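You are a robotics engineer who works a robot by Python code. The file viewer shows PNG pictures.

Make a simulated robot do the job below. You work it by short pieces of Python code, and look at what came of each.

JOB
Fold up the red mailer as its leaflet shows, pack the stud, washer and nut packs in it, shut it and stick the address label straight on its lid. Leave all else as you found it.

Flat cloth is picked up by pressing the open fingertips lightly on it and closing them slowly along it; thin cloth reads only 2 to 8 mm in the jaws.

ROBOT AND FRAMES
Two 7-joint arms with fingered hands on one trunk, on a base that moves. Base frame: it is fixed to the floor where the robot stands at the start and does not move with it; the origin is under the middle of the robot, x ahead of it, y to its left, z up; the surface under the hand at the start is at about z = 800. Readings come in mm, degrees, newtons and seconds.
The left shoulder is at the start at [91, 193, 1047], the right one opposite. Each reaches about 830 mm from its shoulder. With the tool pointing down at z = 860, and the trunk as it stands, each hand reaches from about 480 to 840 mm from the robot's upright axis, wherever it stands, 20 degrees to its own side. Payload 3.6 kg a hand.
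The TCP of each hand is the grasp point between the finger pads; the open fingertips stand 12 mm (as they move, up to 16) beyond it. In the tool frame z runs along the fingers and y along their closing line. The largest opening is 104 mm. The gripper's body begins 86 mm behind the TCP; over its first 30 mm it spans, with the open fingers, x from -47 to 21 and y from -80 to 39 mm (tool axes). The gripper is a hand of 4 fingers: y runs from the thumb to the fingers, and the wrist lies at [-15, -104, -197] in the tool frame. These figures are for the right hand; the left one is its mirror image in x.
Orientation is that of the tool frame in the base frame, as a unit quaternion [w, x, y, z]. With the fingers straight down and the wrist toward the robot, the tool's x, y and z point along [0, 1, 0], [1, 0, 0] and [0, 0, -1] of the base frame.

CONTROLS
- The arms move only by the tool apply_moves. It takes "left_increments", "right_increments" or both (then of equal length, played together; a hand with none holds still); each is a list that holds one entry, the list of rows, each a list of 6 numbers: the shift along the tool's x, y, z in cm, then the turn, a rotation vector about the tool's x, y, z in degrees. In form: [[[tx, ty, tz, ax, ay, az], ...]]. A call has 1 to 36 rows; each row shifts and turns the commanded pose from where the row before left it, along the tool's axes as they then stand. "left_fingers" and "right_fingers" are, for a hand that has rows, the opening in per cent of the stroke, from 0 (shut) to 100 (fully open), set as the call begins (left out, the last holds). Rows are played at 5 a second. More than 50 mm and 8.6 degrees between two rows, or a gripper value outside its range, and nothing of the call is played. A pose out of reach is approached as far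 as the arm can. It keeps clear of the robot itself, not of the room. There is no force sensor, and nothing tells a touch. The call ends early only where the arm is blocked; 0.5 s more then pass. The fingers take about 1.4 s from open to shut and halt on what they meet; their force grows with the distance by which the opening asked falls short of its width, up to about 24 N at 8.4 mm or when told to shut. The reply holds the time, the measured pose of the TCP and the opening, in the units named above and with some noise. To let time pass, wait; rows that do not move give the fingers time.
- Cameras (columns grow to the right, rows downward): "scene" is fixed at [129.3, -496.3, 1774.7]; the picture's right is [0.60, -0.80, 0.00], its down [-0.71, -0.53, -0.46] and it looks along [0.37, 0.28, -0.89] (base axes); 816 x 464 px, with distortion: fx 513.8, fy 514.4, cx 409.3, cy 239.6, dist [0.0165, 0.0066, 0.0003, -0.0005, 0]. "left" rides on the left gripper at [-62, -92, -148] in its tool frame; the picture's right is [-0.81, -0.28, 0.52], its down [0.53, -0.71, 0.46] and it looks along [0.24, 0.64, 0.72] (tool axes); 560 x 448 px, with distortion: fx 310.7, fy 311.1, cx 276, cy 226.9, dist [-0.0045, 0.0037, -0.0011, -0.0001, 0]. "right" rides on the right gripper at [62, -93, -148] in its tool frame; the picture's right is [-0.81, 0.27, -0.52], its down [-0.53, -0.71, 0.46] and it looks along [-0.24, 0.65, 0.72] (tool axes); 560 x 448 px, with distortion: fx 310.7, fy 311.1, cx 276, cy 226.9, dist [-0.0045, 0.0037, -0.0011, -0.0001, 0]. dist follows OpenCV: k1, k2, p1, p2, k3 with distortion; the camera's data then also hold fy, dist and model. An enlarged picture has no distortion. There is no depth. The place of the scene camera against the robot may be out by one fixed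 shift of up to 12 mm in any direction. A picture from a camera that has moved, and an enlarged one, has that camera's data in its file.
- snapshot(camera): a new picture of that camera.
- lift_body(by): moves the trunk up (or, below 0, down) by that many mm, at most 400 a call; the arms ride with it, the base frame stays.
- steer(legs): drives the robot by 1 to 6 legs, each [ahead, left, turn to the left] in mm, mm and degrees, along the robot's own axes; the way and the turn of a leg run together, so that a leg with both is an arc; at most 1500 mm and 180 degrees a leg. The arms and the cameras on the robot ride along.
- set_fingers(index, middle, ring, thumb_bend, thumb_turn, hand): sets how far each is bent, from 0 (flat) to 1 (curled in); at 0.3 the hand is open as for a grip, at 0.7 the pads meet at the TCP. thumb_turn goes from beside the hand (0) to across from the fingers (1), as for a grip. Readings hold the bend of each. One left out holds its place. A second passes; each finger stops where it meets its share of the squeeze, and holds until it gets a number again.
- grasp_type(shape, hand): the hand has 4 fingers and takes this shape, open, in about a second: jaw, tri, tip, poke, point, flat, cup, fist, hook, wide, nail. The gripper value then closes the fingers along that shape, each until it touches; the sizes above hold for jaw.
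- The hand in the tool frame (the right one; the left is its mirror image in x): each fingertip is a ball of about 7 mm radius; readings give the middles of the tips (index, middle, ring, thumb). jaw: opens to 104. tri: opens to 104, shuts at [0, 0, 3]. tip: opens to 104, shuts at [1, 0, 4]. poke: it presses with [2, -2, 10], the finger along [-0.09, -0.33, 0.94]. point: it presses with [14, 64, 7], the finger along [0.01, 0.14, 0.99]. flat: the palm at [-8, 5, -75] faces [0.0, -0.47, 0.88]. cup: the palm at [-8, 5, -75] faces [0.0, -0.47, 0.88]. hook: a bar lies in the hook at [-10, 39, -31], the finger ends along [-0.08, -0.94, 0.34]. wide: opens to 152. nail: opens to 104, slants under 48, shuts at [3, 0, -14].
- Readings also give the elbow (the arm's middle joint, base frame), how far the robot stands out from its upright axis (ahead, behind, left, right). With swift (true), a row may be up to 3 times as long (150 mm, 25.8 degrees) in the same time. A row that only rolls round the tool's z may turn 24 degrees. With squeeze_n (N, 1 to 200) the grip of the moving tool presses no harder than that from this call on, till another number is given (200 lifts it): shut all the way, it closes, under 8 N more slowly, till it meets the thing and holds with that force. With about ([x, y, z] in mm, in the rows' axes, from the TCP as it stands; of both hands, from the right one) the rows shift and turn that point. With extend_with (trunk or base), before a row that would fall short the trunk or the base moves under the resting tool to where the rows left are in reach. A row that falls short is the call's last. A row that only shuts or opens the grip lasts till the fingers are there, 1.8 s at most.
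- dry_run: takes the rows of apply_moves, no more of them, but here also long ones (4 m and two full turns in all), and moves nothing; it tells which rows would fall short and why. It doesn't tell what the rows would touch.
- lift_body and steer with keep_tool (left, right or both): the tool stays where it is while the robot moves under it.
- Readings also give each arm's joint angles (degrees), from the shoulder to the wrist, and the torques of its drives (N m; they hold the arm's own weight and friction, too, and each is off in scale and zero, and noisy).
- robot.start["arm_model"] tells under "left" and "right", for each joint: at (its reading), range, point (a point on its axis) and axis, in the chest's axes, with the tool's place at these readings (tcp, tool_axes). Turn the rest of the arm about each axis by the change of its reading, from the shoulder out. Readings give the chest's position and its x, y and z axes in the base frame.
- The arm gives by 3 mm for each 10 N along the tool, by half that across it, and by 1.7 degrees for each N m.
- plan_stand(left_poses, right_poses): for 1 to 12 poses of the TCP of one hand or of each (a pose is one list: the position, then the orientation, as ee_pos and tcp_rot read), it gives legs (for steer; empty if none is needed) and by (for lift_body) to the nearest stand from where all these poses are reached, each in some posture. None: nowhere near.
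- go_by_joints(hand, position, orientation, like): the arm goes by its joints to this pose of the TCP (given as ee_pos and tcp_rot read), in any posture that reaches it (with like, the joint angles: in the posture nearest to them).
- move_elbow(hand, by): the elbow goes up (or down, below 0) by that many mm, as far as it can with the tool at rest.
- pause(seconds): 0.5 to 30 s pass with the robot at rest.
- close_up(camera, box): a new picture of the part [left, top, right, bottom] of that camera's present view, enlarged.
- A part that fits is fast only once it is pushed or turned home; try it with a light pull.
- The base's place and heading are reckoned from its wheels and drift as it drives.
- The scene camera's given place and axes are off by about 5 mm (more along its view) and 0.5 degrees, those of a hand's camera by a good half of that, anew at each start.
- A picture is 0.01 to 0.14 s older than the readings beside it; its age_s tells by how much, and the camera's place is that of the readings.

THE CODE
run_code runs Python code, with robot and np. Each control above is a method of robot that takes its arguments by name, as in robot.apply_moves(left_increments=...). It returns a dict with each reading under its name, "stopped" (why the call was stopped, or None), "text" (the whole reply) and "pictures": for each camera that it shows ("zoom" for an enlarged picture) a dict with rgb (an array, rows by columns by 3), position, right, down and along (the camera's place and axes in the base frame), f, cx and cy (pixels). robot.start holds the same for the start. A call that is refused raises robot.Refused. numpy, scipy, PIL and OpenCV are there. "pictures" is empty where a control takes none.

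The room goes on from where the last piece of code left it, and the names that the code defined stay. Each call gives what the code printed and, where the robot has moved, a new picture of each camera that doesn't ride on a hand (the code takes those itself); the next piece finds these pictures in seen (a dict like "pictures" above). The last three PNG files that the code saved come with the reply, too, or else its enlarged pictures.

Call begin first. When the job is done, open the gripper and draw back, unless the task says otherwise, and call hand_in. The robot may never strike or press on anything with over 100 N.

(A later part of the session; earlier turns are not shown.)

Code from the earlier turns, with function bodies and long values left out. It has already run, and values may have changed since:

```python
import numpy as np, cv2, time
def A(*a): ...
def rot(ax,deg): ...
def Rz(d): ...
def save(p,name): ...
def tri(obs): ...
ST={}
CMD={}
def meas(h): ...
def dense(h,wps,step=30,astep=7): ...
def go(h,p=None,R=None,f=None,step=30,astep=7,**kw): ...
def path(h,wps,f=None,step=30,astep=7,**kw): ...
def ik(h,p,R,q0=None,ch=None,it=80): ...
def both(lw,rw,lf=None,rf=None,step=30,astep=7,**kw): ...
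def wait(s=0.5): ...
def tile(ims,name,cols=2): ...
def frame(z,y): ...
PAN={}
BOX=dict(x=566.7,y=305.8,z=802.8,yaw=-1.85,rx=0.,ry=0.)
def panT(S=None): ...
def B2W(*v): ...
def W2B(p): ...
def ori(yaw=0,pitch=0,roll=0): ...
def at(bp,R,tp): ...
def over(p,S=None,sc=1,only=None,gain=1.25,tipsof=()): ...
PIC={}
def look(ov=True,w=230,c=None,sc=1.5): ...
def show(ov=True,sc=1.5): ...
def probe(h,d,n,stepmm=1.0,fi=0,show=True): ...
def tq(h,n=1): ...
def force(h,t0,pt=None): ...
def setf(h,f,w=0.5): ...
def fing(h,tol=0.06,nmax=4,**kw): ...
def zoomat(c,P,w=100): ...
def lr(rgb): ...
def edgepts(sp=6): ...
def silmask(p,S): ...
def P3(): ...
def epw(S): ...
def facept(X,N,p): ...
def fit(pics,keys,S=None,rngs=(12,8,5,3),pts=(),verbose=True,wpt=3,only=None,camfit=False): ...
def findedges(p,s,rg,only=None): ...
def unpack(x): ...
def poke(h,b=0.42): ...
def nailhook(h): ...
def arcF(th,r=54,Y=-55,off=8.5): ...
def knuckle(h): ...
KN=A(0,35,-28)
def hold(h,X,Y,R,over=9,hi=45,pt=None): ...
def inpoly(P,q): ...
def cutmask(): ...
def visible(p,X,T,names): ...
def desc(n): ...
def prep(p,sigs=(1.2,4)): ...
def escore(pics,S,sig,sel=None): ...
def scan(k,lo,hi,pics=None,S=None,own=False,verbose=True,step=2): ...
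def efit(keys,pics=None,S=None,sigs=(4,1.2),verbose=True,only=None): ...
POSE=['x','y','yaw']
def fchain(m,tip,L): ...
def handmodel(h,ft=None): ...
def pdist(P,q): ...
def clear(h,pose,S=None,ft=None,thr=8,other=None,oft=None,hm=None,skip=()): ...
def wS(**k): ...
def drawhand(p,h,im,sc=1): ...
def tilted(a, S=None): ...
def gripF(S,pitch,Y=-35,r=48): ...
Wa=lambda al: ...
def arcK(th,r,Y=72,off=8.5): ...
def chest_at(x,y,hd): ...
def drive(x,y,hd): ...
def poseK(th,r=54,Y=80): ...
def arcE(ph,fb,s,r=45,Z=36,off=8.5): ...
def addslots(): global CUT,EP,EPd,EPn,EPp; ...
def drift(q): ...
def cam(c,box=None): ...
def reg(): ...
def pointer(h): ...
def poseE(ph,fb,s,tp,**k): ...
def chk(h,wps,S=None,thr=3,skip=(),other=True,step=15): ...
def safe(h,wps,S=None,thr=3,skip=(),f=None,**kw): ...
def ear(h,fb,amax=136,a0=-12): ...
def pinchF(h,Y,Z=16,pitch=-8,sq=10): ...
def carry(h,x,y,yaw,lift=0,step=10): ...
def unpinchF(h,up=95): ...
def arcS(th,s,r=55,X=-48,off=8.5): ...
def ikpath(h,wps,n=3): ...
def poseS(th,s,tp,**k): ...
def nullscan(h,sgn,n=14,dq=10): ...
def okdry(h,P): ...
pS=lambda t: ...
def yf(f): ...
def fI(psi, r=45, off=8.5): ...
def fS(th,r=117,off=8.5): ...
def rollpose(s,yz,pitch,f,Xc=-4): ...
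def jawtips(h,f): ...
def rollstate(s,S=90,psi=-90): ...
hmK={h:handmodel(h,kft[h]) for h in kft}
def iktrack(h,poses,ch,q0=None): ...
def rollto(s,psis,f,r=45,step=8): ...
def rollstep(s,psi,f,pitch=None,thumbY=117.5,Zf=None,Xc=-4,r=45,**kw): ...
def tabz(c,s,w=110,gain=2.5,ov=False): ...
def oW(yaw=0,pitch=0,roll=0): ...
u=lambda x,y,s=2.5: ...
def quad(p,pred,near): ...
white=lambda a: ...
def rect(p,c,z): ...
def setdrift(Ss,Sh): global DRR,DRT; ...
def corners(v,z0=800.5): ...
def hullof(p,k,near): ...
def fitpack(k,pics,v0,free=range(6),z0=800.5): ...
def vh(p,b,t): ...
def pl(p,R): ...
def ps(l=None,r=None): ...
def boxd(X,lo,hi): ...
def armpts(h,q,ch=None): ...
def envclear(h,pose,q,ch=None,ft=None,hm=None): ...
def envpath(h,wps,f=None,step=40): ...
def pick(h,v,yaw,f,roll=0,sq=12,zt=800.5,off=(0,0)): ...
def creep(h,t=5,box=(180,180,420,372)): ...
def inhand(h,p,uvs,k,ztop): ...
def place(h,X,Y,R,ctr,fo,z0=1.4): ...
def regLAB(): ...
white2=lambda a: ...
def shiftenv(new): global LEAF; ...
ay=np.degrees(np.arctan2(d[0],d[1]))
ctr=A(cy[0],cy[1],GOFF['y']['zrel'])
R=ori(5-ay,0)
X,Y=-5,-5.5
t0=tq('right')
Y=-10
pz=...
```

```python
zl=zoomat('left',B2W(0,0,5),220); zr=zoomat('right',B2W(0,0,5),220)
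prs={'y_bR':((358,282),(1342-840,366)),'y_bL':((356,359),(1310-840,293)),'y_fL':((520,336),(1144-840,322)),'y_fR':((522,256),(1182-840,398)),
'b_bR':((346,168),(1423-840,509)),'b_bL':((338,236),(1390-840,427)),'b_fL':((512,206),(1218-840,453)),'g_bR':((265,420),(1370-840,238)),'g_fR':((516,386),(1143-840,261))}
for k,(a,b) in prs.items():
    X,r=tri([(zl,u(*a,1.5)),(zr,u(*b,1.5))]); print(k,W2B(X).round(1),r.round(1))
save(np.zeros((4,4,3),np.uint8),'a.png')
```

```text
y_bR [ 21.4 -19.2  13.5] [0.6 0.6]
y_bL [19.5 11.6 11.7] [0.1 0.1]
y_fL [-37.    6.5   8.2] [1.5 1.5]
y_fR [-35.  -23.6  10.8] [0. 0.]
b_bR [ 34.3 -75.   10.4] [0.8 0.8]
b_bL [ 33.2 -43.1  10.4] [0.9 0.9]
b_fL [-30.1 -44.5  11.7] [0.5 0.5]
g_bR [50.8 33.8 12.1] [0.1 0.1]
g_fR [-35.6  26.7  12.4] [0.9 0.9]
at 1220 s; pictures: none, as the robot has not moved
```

```python
BOX.update(efit(POSE+['F','K','L'],pics=[PIC['l'],PIC['r']]))
# bring the room model into the present odometry frame
Renv=Rz(BOX['yaw']-1.5); tenv=A(BOX['x'],BOX['y'],0)-Renv@A(484.6,324.2,0)
LEAF0=np.array([A(582,32,800)*(1-a)*(1-b)+A(573,-392,800)*a*(1-b)+A(730,24,1066)*(1-a)*b+A(721,-397,1066)*a*b for a in np.linspace(0,1,30) for b in np.linspace(0,1,20)])
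LEAF=LEAF0@Renv.T+tenv
print({k:v for k,v in PAN.items() if k in('L','T','Dl')})
def lidpose(s,sL,Y,S=None,tw=0,pt=(0,0,3)):
    # side pinch on the lid at sL from its hinge
    t,Rl=panT(S)['L']; h0=PAN['L']['h0'][0]; P=t+Rl@A(h0+sL,s*Y,0)
    R=rot(Rl[:,0],-s*tw)@frame(-s*Rl[:,1],-Rl[:,2]); return (P-R@A(pt),R)
PB=lidpose(1,110,86); print(W2B(PB[0]),PB[1])
for f in(0,30): print(clear('left',PB,ft=jawtips('left',f),thr=10))
shut={h:jawtips(h,0) for h in('left','right')}; hmS={h:handmodel(h,shut[h]) for h in shut}
def touch(h,pan,S,xy,R,tp,hm,side=-1):
    # pose at which the hand just touches panel pan from its outer side
    t,Rp=panT(S)[pan]; n=side*Rp[:,2]; p=t+Rp@A(xy[0],xy[1],0)-R@A(tp); P,r,N=hm
    for d in np.arange(45,-10,-0.5):
        X=p+n*d+P@R.T; dd=pdist(PAN[pan]['poly'],(X-t)@Rp)-r
        if dd.min()<=0: break
    return (p+n*d,R),d,str(N[dd.argmin()])
T0=PAN['T']['h0'][0]
for tau,pt in((0,10),(30,0),(60,-10),(80,-15),(100,-20)):
    P,d,n=touch('right','T',wS(T=tau),(T0+46,66),ori(20,pt),[0,-8,3],hmS['right']); print(tau,W2B(P[0]).round(),d,n,clear('right',P,wS(T=tau),hm=hmS['right'],thr=12,other=PB,oft=shut['left'],skip=('T',)))
    for st in((-107,354,0),(-70,420,0)):
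        ch=chest_at(*st); q,e,ea=ik('right',*P,ch=ch); print('    ',st,q.round(),int(e+ea), [ (x.round() if i==0 else int(x)) for i,x in enumerate(ik('left',*PB,ch=ch))] if tau==0 else '')
```

```text
efit {'x': 463.8, 'y': 344.7, 'yaw': 3.3, 'F': 87.9, 'K': 87.2, 'L': 0.4} score 135
{'L': {'par': 'K', 'poly': array([[131.28, -96.96],
       [261.67, -96.96],
       [261.67,  96.96],
       [131.28,  96.96]]), 'h0': array([131.28,   0.  ,   0.  ]), 'out': array([1., 0., 0.])}, 'Dl': {'par': 'L', 'poly': array([[134.68,  96.96],
       [137.67, 109.4 ],
       [145.65, 122.32],
       [157.62, 134.26],
       [172.58, 144.2 ],
       [189.54, 152.46],
       [235.43, 152.46],
       [254.89,  96.96]]), 'h0': array([ 0.  , 96.96,  0.  ]), 'out': array([0., 1., 0.])}, 'T': {'par': 'L', 'poly': array([[261.67, -92.49],
       [300.28, -92.49],
       [310.25, -89.51],
       [317.24, -82.54],
       [320.23, -72.6 ],
       [320.23,  72.6 ],
       [317.24,  82.54],
       [310.25,  89.51],
       [300.28,  92.49],
       [261.67,  92.49]]), 'h0': array([261.67,   0.  ,   0.  ]), 'out': array([1., 0., 0.])}}
[ 73.98  89.   174.68] [[-0.04  1.    0.06]
 [-0.    0.06 -1.  ]
 [-1.   -0.04  0.  ]]
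{'L:index2': 6.7, 'L:middle3': -0.9, 'L:thumb2': -0.4, 'L:thumb1': 9.6, 'L:index3': -0.9, 'L:ring3': 0.1, 'Dl:index2': 6.7, 'Dl:middle3': 5.7, 'Dl:thumb2': 3.1, 'Dl:thumb1': 6.7, 'Dl:index3': 4.6, 'Dl:ring3': 3.2, 'T:index3': 7.8}
{}
0 [ 97.  69. 242.] 12.5 thumb2 {}
     (-107, 354, 0) [142. -10. -69.  26.  75. -87.  13.] 0 [array([ 74.,  38., -26.,  95.,  96., -34.,  51.]), 0, 0]
     (-70, 420, 0) [137.  11. -68.  62.  76. -93.  26.] 0 [array([ 72.,  36., -32., 107.,  73., -29.,  74.]), 0, 0]
30 [ 69.  69. 243.] 9.0 thumb2 {}
     (-107, 354, 0) [136.   7. -68.  66.  69. -85.  34.] 0 
     (-70, 420, 0) [134.  21. -66.  85.  72. -89.  38.] 0 
60 [ 47.  69. 231.] 8.5 thumb2 {}
     (-107, 354, 0) [131.  16. -68.  88.  60. -81.  46.] 0 
     (-70, 420, 0) [130.  29. -65. 103.  64. -84.  48.] 0 
80 [ 38.  68. 218.] 8.5 thumb2 {}
     (-107, 354, 0) [128.  19. -69.  97.  54. -79.  51.] 0 
     (-70, 420, 0) [126.  32. -65. 111.  58. -82.  52.] 0 
100 [ 34.  68. 203.] 8.5 thumb2 {}
     (-107, 354, 0) [124.  21. -69. 103.  46. -77.  56.] 0 
     (-70, 420, 0) [122.  34. -66. 118.  50. -79.  56.] 0
at 1220 s; pictures: none, as the robot has not moved
```

```python
both([(A(390,540,1020),None)],[(A(390,170,1040),oW(30))],lf=30,rf=0)
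drive(-80,380,0)
look(w=300); reg()
PB=lidpose(1,110,86); PB0=lidpose(1,110,185)
W=[(B2W(20,215,190),PB0[1]),PB0]
ikpath('left',W[:1],n=5); print(okdry('left',dense('left',W+[PB])))
safe('left',W,thr=8)
look(w=330,c=B2W(40,60,120))
```

```text
left: p=[ 388.3  538.6 1021.3] err=[-1.7 -1.4  1.3] aerr=0.2 w=30.4 q=[111.  51. -36. 107.  95. -96.  -2.] t=1221.4
right: p=[ 389.4  169.6 1037.7] err=[-0.6 -0.4 -2.3] aerr=0.3 w=49.4 q=[126.  58. -53. 113.  89. -90.  25.] t=1221.4
drive None [] [-80.8, 381.0, 0.0] [561.0, 288.0, 504.0, 519.0]
efit {'x': 465.0, 'y': 345.4, 'yaw': 3.3} score 40
efit {'x': 465.8, 'y': 344.9, 'yaw': 3.5} score 151
[103.  54. -31. 102. 101. -87.   6.] 0 0 elbow [200. 818. 997.] wrist [ 388.  704. 1185.]
[ 92.  57. -26. 101. 107. -76.  13.] 0 0 elbow [176. 829. 972.] wrist [ 395.  741. 1139.]
[ 80.  59. -20. 102. 114. -63.  21.] 0 0 elbow [147. 838. 948.] wrist [ 390.  762. 1085.]
[ 66.  60. -15. 105. 119. -48.  30.] 0 0 elbow [117. 842. 926.] wrist [ 376.  766. 1031.]
[ 55.  60. -12. 110. 121. -31.  40.] 0 0 elbow [ 91. 842. 907.] wrist [356. 751. 982.]
every row is in reach
left: p=[528.1 535.4 976.6] err=[-0.17 -1.66 -0.68] aerr=0.3 w=30.0 q=[ 68.  50. -22.  98. 115. -34.  40.] t=1227.3
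at 1227 s; pictures: scene, a.png, b.png
```

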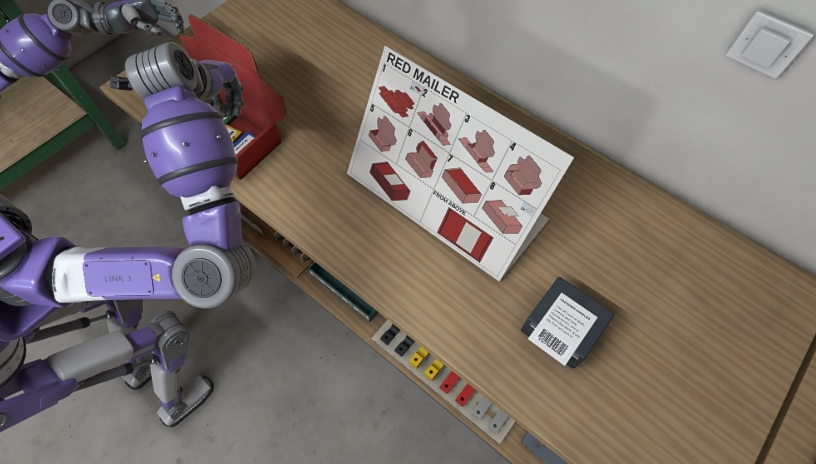

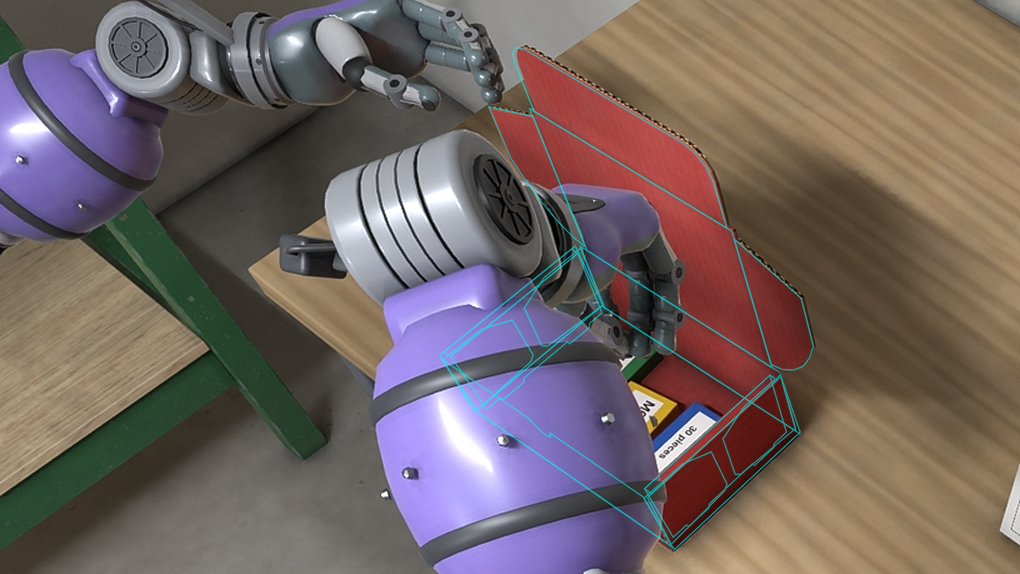

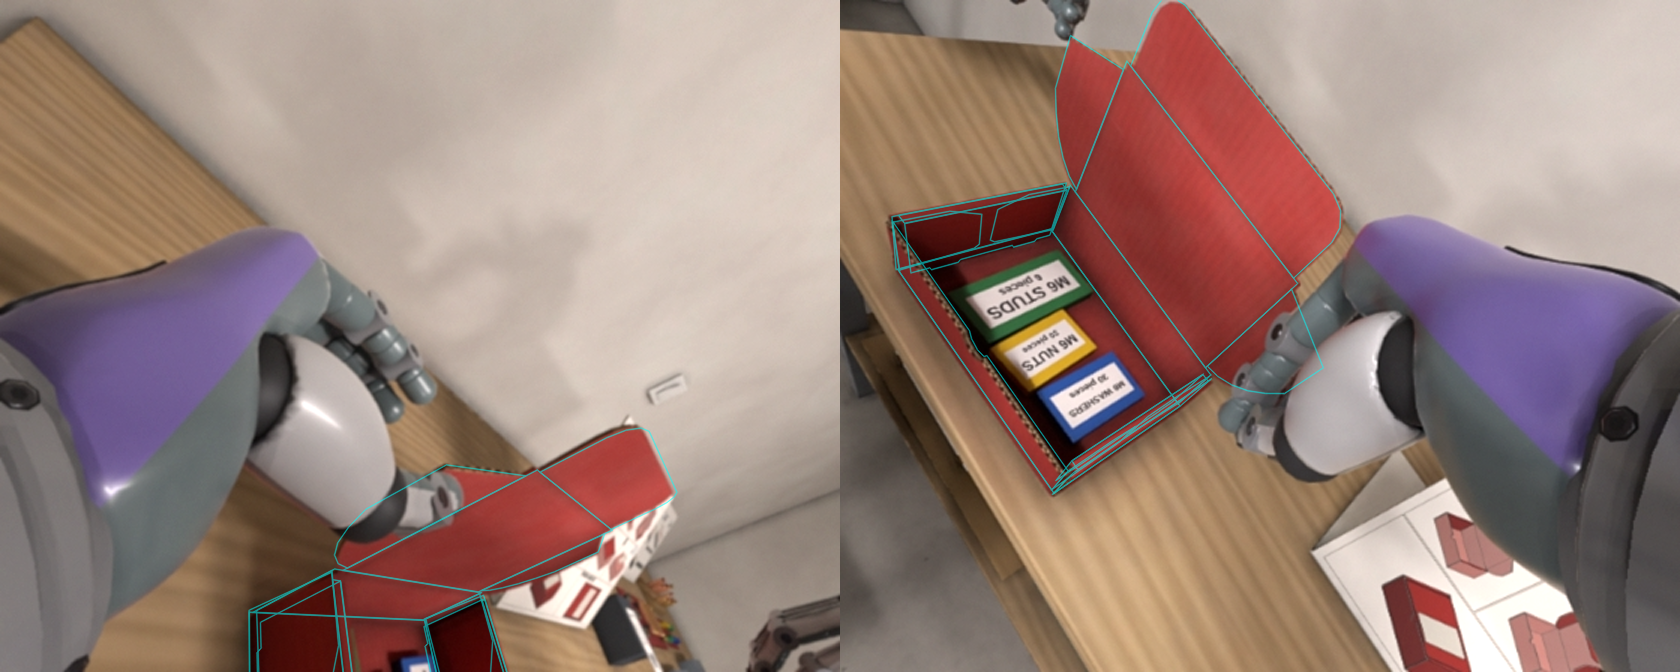

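```python
BOX.update(efit(['K','L','T','Dl']))
PB=lidpose(1,110,85)
safe('left',[PB],thr=4,step=20)
go('left',None,None,f=0,squeeze_n=200); wait(1.0); print(ST['left_grip_width'],ST['left_fingertips'])
hmR=handmodel('right')
def poseT(tau,r=46,Y=66,extra=0):
    P,d,n=touch('right','T',wS(T=tau),(T0+r,Y),ori(20,np.interp(tau,[0,30,60,80,100],[10,0,-10,-15,-20])),[0,-8,3],hmR)
    return (P[0]-panT(wS(T=tau))['T'][1][:,2]*extra,P[1])
P0=poseT(0,extra=14)
W=[(B2W(20,20,300),ori(20,0)),(P0[0]+A(0,0,55),P0[1]),P0]
print(okdry('right',dense('right',W))); safe('right',W,thr=5)
look(w=330,c=B2W(40,60,120)); S=efit(POSE+['K','L','T'])
```

```text
efit {'K': 89.1, 'L': -2.7, 'T': 1.0, 'Dl': 0.3} score 175
left: p=[535.1 435.7 977.4] err=[ 0.24 -1.58  0.19] aerr=0.4 w=30.0 q=[ 79.  45. -40. 103.  92. -22.  64.] t=1228.8
left: p=[535.1 435.7 977.6] err=[ 0.24 -1.58  0.39] aerr=0.4 w=0.0 q=[ 79.  45. -40. 103.  92. -22.  64.] t=1230.3
0.0 [[-4.9, 3.8, 3.8], [11.3, 4.5, 3.5], [28.0, 4.5, -0.5], [0.6, -7.7, 3.1]]
every row is in reach
right: p=[ 568.2  421.8 1042. ] err=[ 0.15  1.67 -1.75] aerr=0.3 w=0.0 q=[143.   2. -76.  46.  83. -87.  22.] t=1234.4
efit {'x': 464.7, 'y': 344.5, 'yaw': 3.7, 'K': 89.1, 'L': -2.4, 'T': 0.9} score 132
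at 1234 s; pictures: scene, a.png, b.png
```

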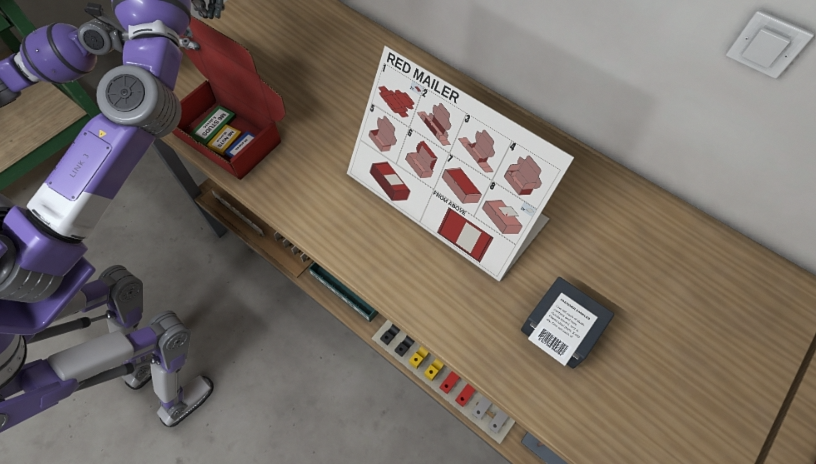

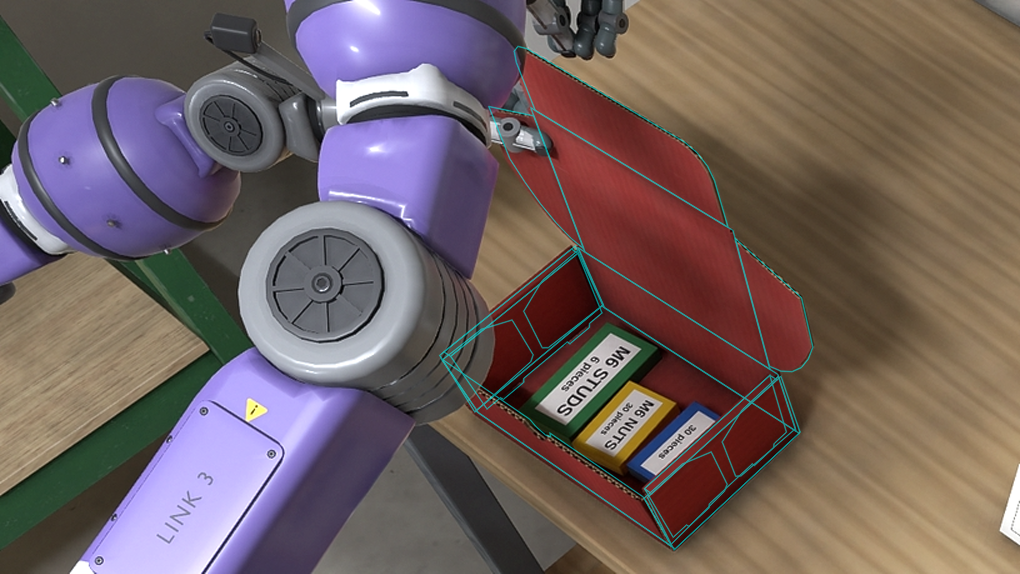

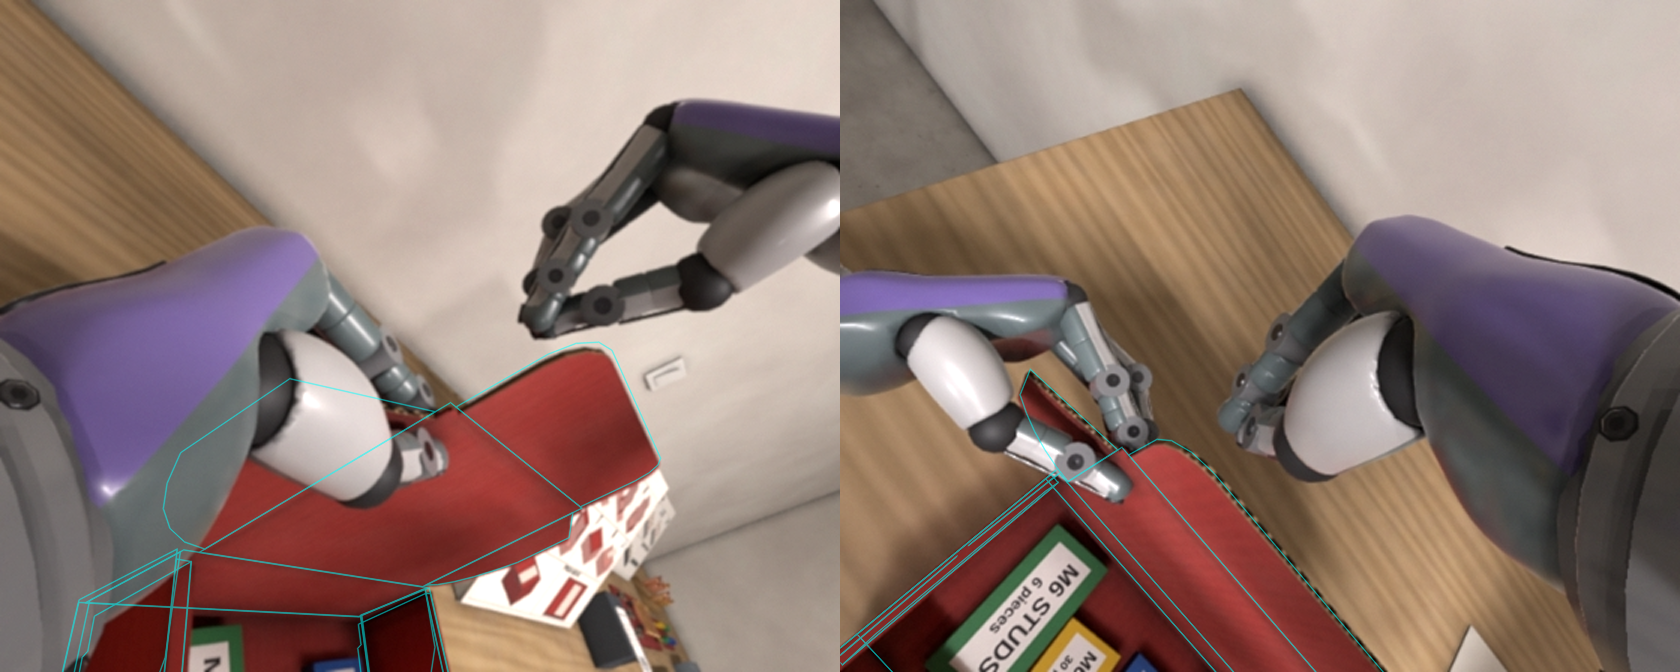

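```python
path('right',[poseT(t) for t in (0,10,20,30,45)],step=6)
BOX['T']=45; print(ST['left_fingertips'])
look(w=330,c=B2W(40,60,120)); S=efit(POSE+['K','L','T']); S=scan('T',20,70,S=S)
```

```text
right: p=[ 517.6  418.4 1039.7] err=[1.49 1.66 2.27] aerr=0.5 w=0.0 q=[139.  20. -76.  89.  72. -79.  47.] t=1237.1
[[-6.3, 1.8, 3.6], [10.6, 3.6, 2.9], [28.0, 4.5, -0.5], [0.4, -8.5, 2.8]]
efit {'x': 466.6, 'y': 344.8, 'yaw': 2.7, 'K': 90.9, 'L': -2.6, 'T': 34.3} score 113
scan T 34.5 score 48 median 4
at 1237 s; pictures: scene, a.png, b.png
```

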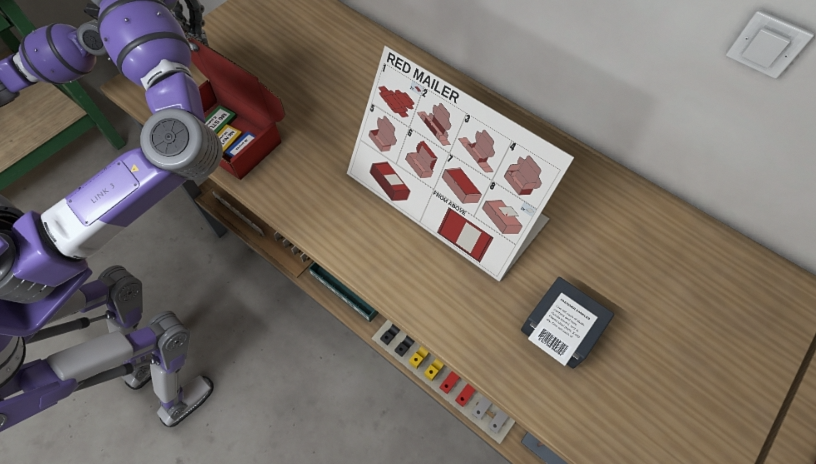

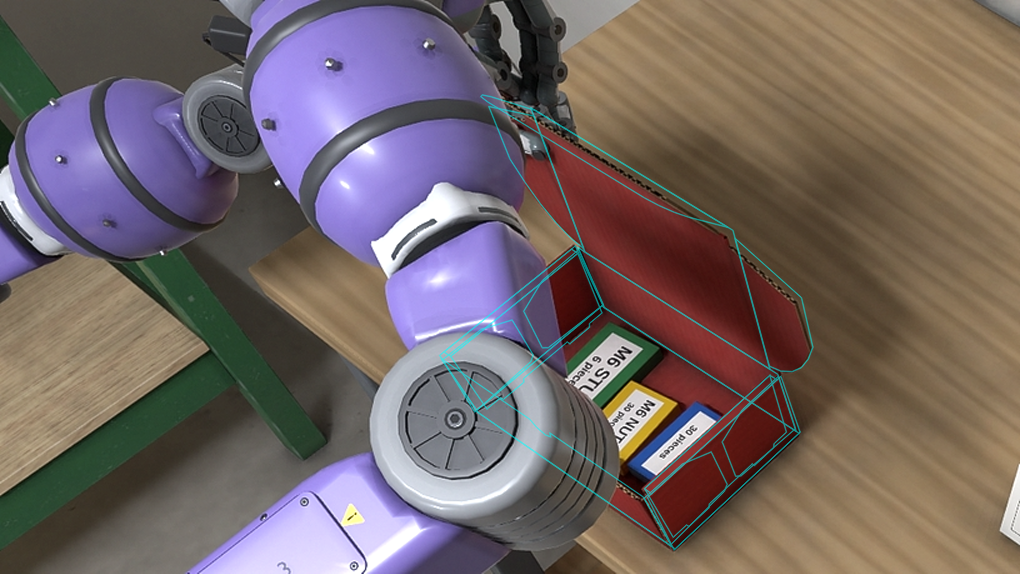

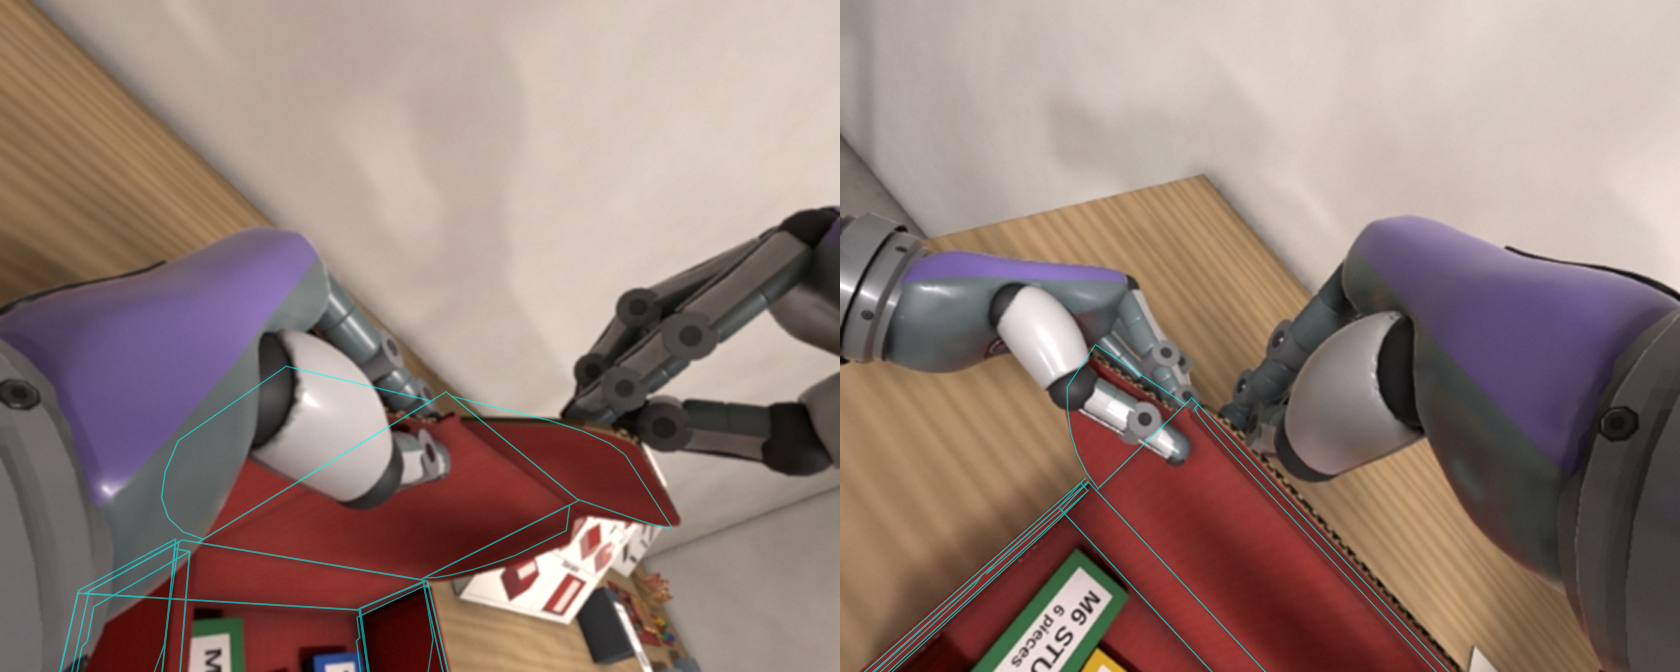

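```python
BOX.update(S)
path('right',[poseT(t) for t in (50,60,70)],step=6); BOX['T']=63
look(w=330,c=B2W(40,60,120)); BOX.update(scan('T',45,85)); BOX.update(efit(POSE+['K','L','T']))
path('right',[poseT(t) for t in (75,85,95)],step=6); BOX['T']=90
look(w=330,c=B2W(40,60,120)); BOX.update(scan('T',70,110)); BOX.update(efit(POSE+['K','L','T'])); show()
```

```text
right: p=[ 497.7  416.2 1025.5] err=[-0.43  1.38  1.92] aerr=0.4 w=0.0 q=[136.  26. -77. 103.  63. -77.  57.] t=1238.8
scan T 67.0 score 34 median 9
efit {'x': 466.5, 'y': 344.7, 'yaw': 3.0, 'K': 89.9, 'L': 0.3, 'T': 62.5} score 104
right: p=[ 488.7  414.4 1009.7] err=[-0.26  0.16  4.12] aerr=0.2 w=0.0 q=[134.  30. -79. 112.  53. -74.  64.] t=1240.5
scan T 89.0 score 38 median 12
efit {'x': 466.8, 'y': 344.6, 'yaw': 2.8, 'K': 89.8, 'L': -0.5, 'T': 92.6} score 103
at 1240 s; pictures: scene, a.png, b.png
```

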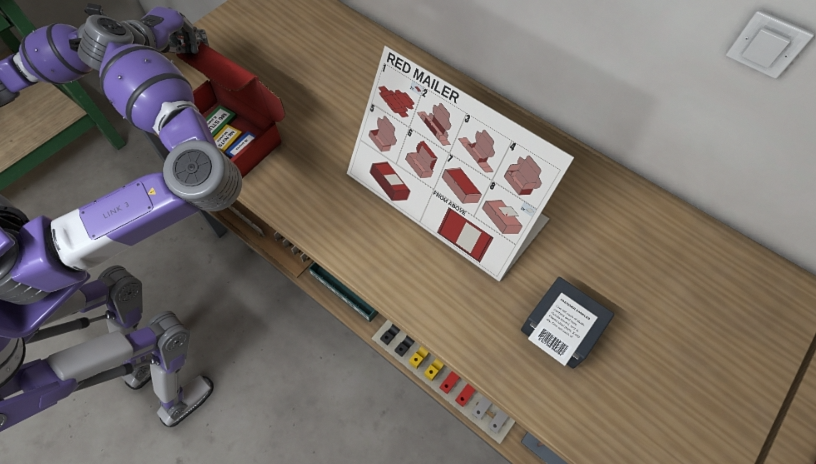

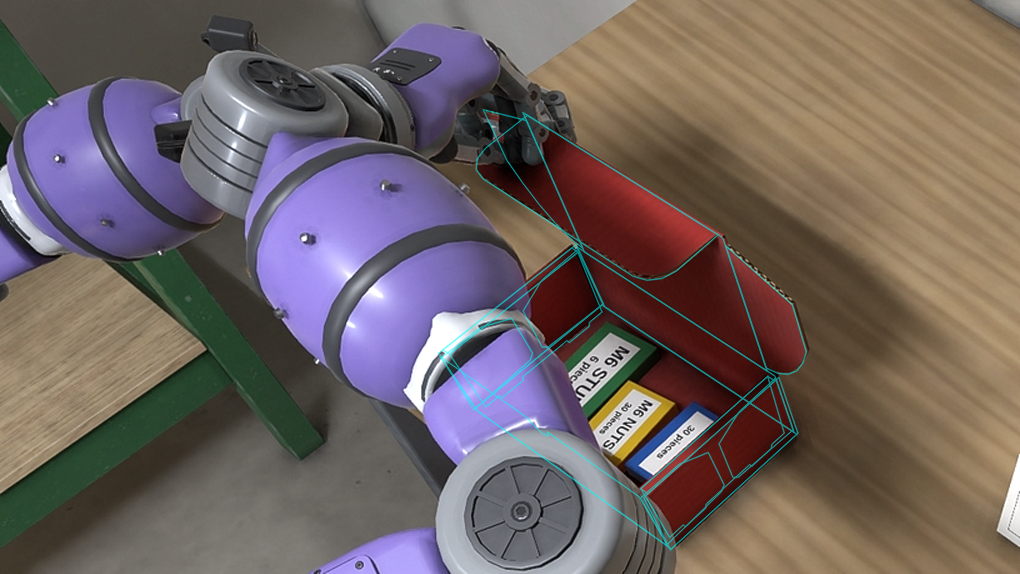

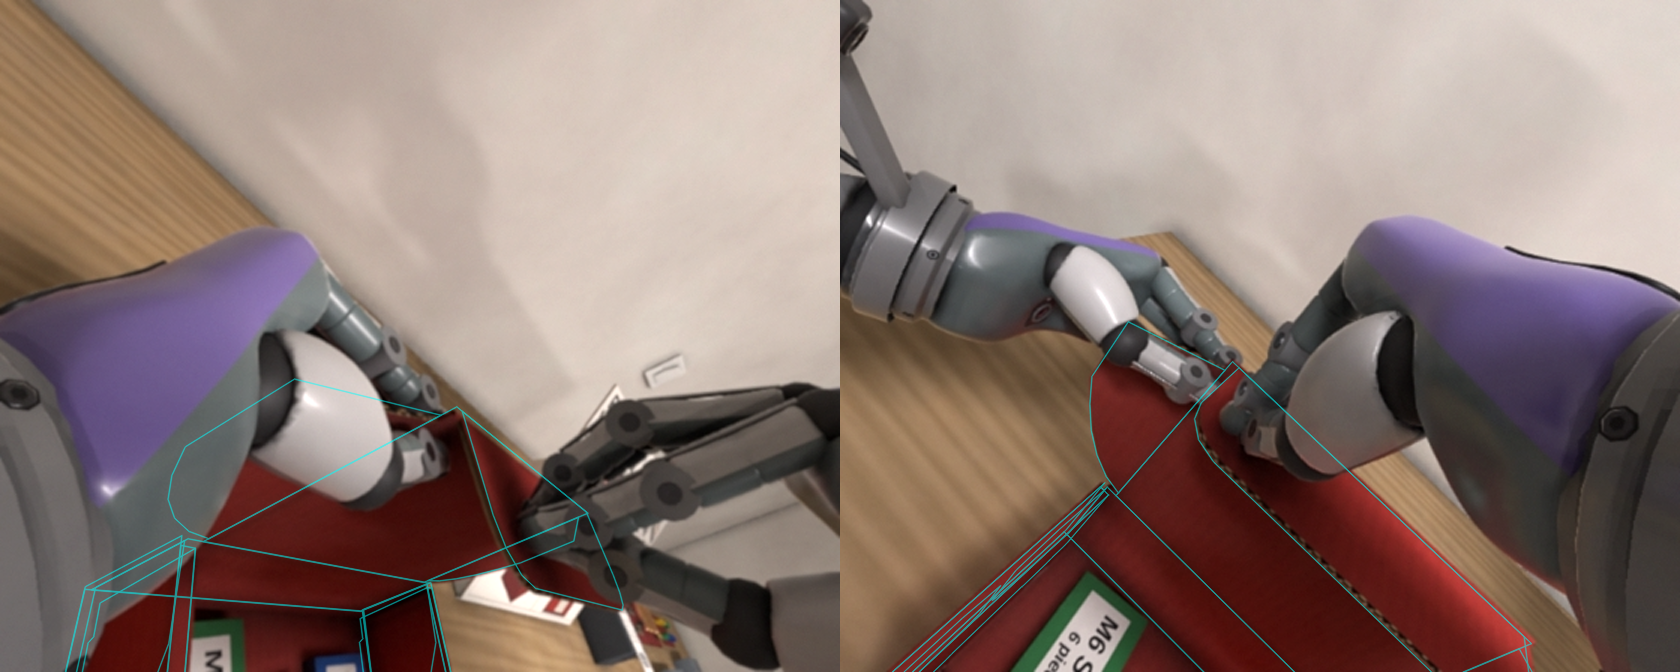

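```python
path('right',[poseT(t) for t in (100,106)],step=4); BOX['T']=102
look(w=330,c=B2W(40,60,120)); S=efit(POSE+['K','L','T'])
path('right',[poseT(t) for t in (95,80,65)]+[poseT(55,extra=10)],step=8)
path('right',[(CMD['right'][0]+A(0,0,25),None),(B2W(-30,-20,270),ori(25,-5))],step=20)
setf('left',30,1.0)
path('left',[lidpose(1,110,185)],step=20)
BOX['T']=65
look(w=330,c=B2W(40,60,120)); BOX.update(scan('T',45,90)); BOX.update(efit(POSE+['K','L','T'])); show()
```

```text
right: p=[ 490.7  415.7 1001.8] err=[-0.62  1.64  2.84] aerr=0.3 w=0.0 q=[132.  30. -79. 114.  51. -73.  66.] t=1241.4
efit {'x': 466.6, 'y': 344.1, 'yaw': 2.9, 'K': 89.8, 'L': -1.1, 'T': 102.5} score 94
right: p=[ 510.   416.2 1037.5] err=[ 0.78  0.93 -2.26] aerr=0.3 w=0.0 q=[138.  23. -76.  95.  69. -79.  51.] t=1243.7
right: p=[ 438.2  324.7 1072.2] err=[ 0.43  1.55 -0.4 ] aerr=0.3 w=0.0 q=[141.  40. -69. 110.  83. -84.  44.] t=1245.8
left: p=[525.2 535.3 976. ] err=[-0.41 -0.34 -1.44] aerr=0.3 w=31.4 q=[ 66.  49. -21.  98. 116. -34.  37.] t=1249.8
scan T 60.5 score 27 median 8
efit {'x': 463.0, 'y': 343.9, 'yaw': 3.8, 'K': 87.7, 'L': -0.3, 'T': 66.2} score 165
at 1250 s; pictures: scene, a.png, b.png
```

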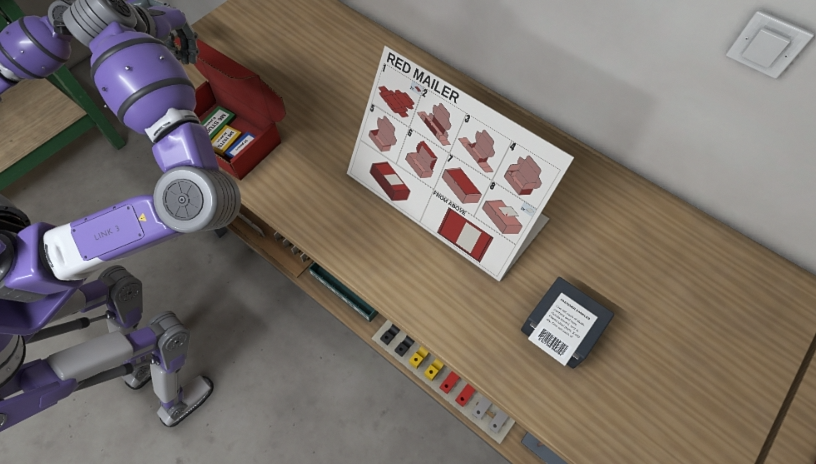

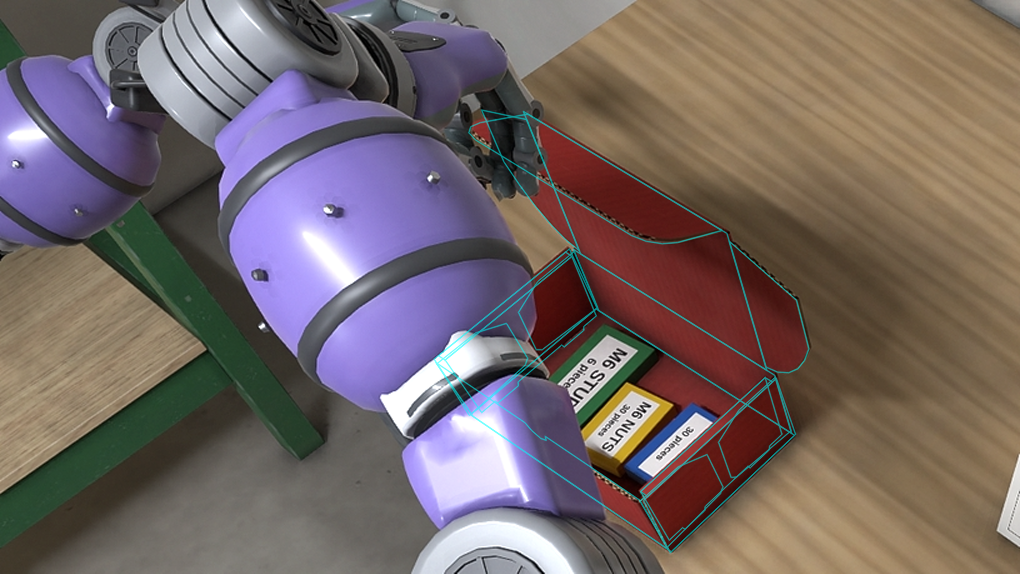

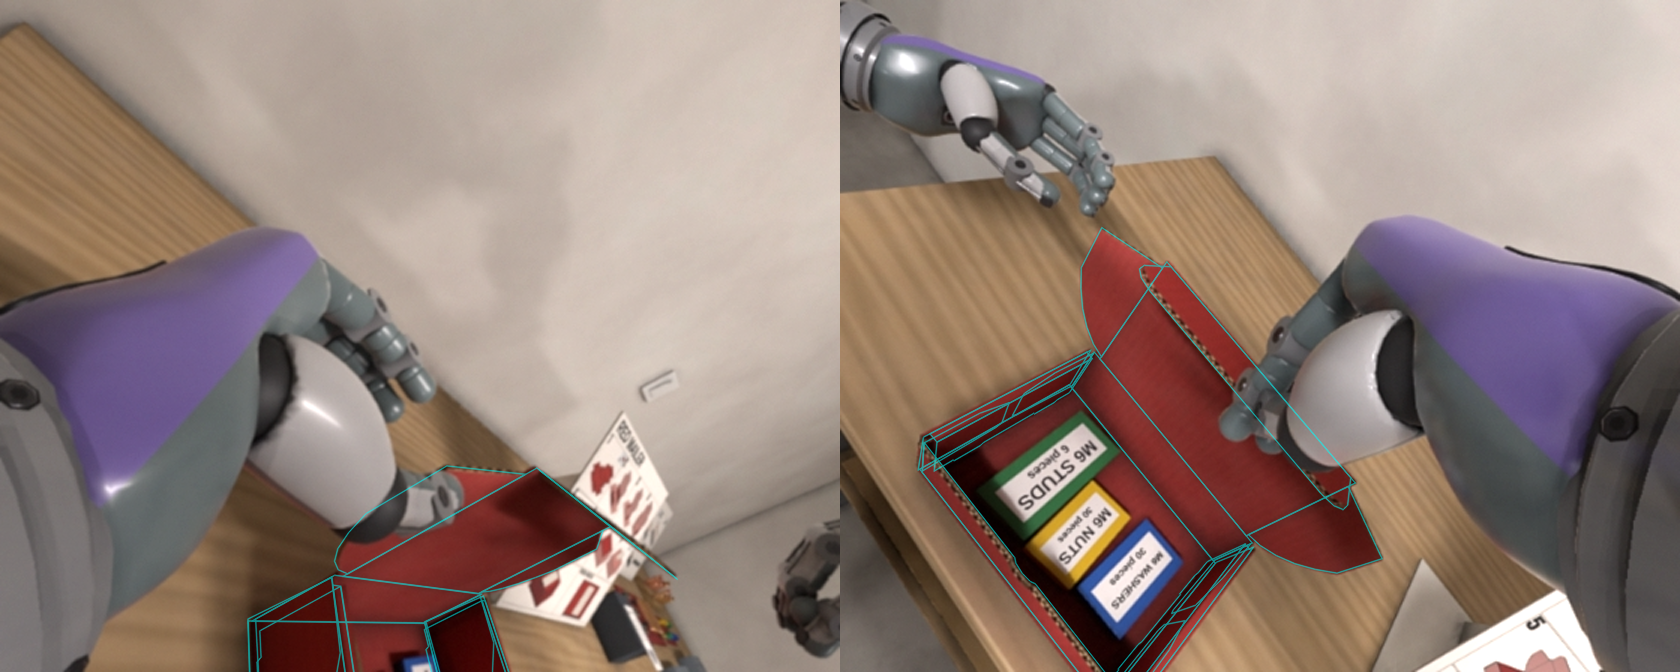

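```python
safe('right',[(B2W(-70,-150,240),ori(50,0))],thr=8)
knuckle('right'); fing('right',index=1.0); hmK['right']=handmodel('right')
for X,Y,yw,pt in((0,-15,68,6),(5,-10,60,4),(0,-20,75,8),(8,-15,55,5),(8,-5,50,5)):
    print(X,Y,yw,pt,clear('right',at([X,Y,19],ori(yw,pt),KN),wS(L=17),thr=15,skip=('B','table')))
D0=PAN['Dl']['h0'][1]; L0=PAN['L']['h0'][0]
def poseD(s,phi,f,r=44,sL=62,tw=None,tilt=12,S=None,extra=0):
    n='Dl' if s>0 else 'Dr'; S=dict(S or BOX); S[n]=phi; T=panT(S); t,Rp=T[n]; Rl=T['L'][1]
    P=t+Rp@A(L0+sL,s*(D0+r),-8.5-extra)
    tw=np.interp(phi,[0,60,100],[25,10,0]) if tw is None else tw
    R=frame(-s*Rl[:,1],-Rl[:,2]); R=rot(R[:,1],s*tilt)@R
    if R[2,2]>0: R=rot(R[:,1],-2*s*tilt)@R
    R=rot(Rl[:,0],-s*tw)@R
    return (P-R@A(0,-yf(f)-1,3),R)
for phi,f in((0,40),(30,40),(60,40),(90,40),(110,40),(125,33),(140,27)):
    P=poseD(1,phi,f); print(phi,P[1][:,2].round(2),clear('left',P,wS(Dl=phi),ft=jawtips('left',f),thr=8))
```

```text
right: p=[ 403.1  189.9 1042.5] err=[-0.08  0.38 -0.1 ] aerr=0.3 w=0.0 q=[130.  61. -60. 107. 106. -85.  -3.] t=1251.2
right [[4.1, -13.9, -16.6], [-9.8, -6.4, -56.3], [-25.4, -9.4, -63.1], [5.5, -3.4, -40.9]] [0.81, 1.0, 1.0, 1.0, 1.0]
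0 -15 68 6 {'eFr:thumb0': 10.6, 'eFr:thumb1': 13.9, 'Sr:thumb0': 14.0, 'Pr:thumb0': 8.1, 'Ir:thumb0': 6.8, 'Ir:thumb1': 10.1, 'L:wrist': 12.1, 'Dr:wrist': 11.4, 'T:wrist': -17.8, 'T:flange': 5.5}
5 -10 60 4 {'T:wrist': -14.1, 'T:flange': 10.2}
0 -20 75 8 {'eFr:thumb0': 3.5, 'eFr:thumb1': 6.3, 'Sr:thumb0': 6.9, 'Sr:thumb1': 9.8, 'Pr:thumb0': 0.6, 'Pr:thumb1': 8.1, 'Ir:thumb0': -0.2, 'Ir:thumb1': 2.6, 'L:wrist': -0.2, 'Dr:wrist': -1.6, 'Dr:flange': 13.4, 'T:wrist': -21.0, 'T:flange': 0.3}
8 -15 55 5 {'F:thumb0': 14.3, 'Ir:thumb0': 15.0, 'T:wrist': -12.3, 'T:flange': 10.2}
8 -5 50 5 {'F:thumb0': 9.8, 'F:thumb1': 13.3, 'T:wrist': -15.4, 'T:flange': 10.0}
0 [-0.36 -0.91 -0.19] {'Dl:thumb2': -0.2, 'Dl:thumb1': 3.7}
30 [-0.24 -0.95 -0.19] {'Dl:thumb2': -0.0}
60 [-0.11 -0.97 -0.2 ] {'Dl:thumb2': 0.1}
90 [ 0.01 -0.98 -0.21] {'L:middle3': 6.5, 'L:index3': 5.2, 'Dl:middle3': 6.5, 'Dl:thumb2': 0.1, 'Dl:index3': 5.2}
110 [ 0.06 -0.98 -0.21] {'L:middle3': 4.3, 'L:ring3': 5.5, 'L:index3': 4.3, 'Dl:middle3': 5.6, 'Dl:thumb2': 0.1, 'Dl:ring3': 5.5, 'Dl:index3': 7.1}
125 [ 0.06 -0.98 -0.21] {'L:middle3': -0.7, 'L:ring3': 0.3, 'L:index2': 7.9, 'L:index3': -0.7, 'Dl:thumb2': 0.0, 'Dl:ring3': 4.5}
140 [ 0.06 -0.98 -0.21] {'L:middle3': -0.8, 'L:ring3': 0.2, 'L:index2': 7.8, 'L:index3': -0.8, 'Dl:thumb2': -0.1}
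at 1261 s; pictures: scene
```

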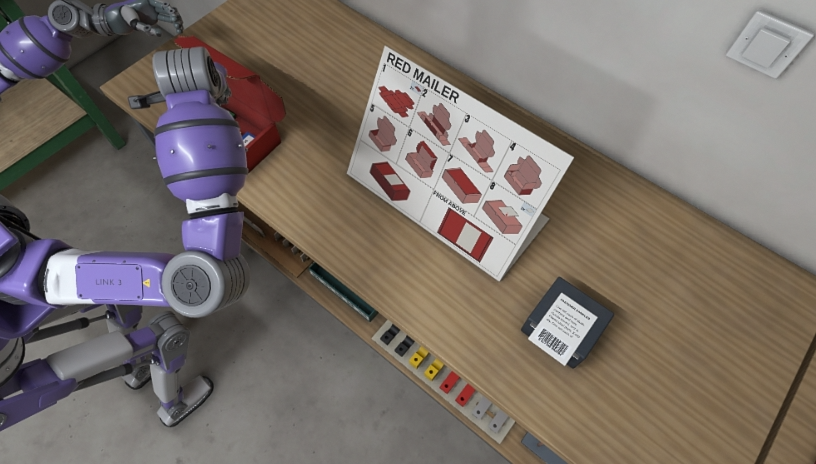

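```python
res=[]
for X in(-15,-5,5,15,25):
  for Y in(-25,-15,-5):
    for yw in(40,55,70,85):
      for rl in(0,-10,-20):
        R=ori(yw,6,rl); P=at([X,Y,19],R,A(3,35,-28))
        c=clear('right',P,wS(L=15),hm=hmK['right'],thr=20,skip=('B','table')); res.append((min(list(c.values())+[20]),X,Y,yw,rl))
res.sort(reverse=True); print(res[:10])
```

```text
[(12.4, 25, -5, 40, -20), (12.4, 25, -15, 40, -20), (12.4, 25, -25, 40, -20), (9.4, 15, -25, 55, -20), (8.8, -5, -5, 70, -20), (8.6, 15, -15, 55, -20), (8.0, -5, -15, 70, -20), (7.0, 15, -5, 55, -20), (6.1, 15, -25, 40, -10), (5.5, 5, -5, 55, -20)]
at 1261 s; pictures: none, as the robot has not moved
```

```python
def holdpacks(h,X=22,Y=15,over=6):
    s=1 if h=='left' else -1; R=ori(-s*42,6,s*17); KQ=A(-3*s,35,-28)
    W=[at([-35,s*40,170],R,KQ),at([-5,s*Y,115],R,KQ),at([X,s*Y,70],R,KQ),at([X,s*Y,27],R,KQ)]
    safe(h,W,thr=3,skip=('B','table'),step=20,quiet=True); t0=tq(h)
    for z in(21,18,15,13,11,9,7):
        go(h,*at([X,s*Y,z],R,KQ),quiet=True); F=force(h,t0)
        if F[2]>13: break
    print('hold',h,z,F.round(1),W2B(meas(h)[0]+meas(h)[1]@KQ).round(1)); return W
WH=holdpacks('right')
P0=poseD(1,0,40,extra=12)
W=[(P0[0]+Rz(BOX['yaw'])@A(0,45,0),P0[1]),P0]
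print(okdry('left',dense('left',W+[poseD(1,p,40) for p in(30,60,90,110,140)])))
setf('left',40,0.8)
safe('left',W,thr=3,step=20)
look(w=330,c=B2W(40,60,120)); BOX.update(efit(POSE+['K','L','T'])); show()
```

```text
hold right 18 [-0.2  1.1 13.3] [ 22.7 -12.8  24.9]
every row is in reach
left: p=[575.8 479.4 927.8] err=[ 2.02 -3.52 -0.  ] aerr=0.2 w=40.4 q=[ 93.  28. -30.  53. 116. -72.  11.] t=1269.5
efit {'x': 463.8, 'y': 344.0, 'yaw': 3.8, 'K': 86.7, 'L': 0.6, 'T': 67.7} score 122
at 1270 s; pictures: scene, a.png, b.png
```

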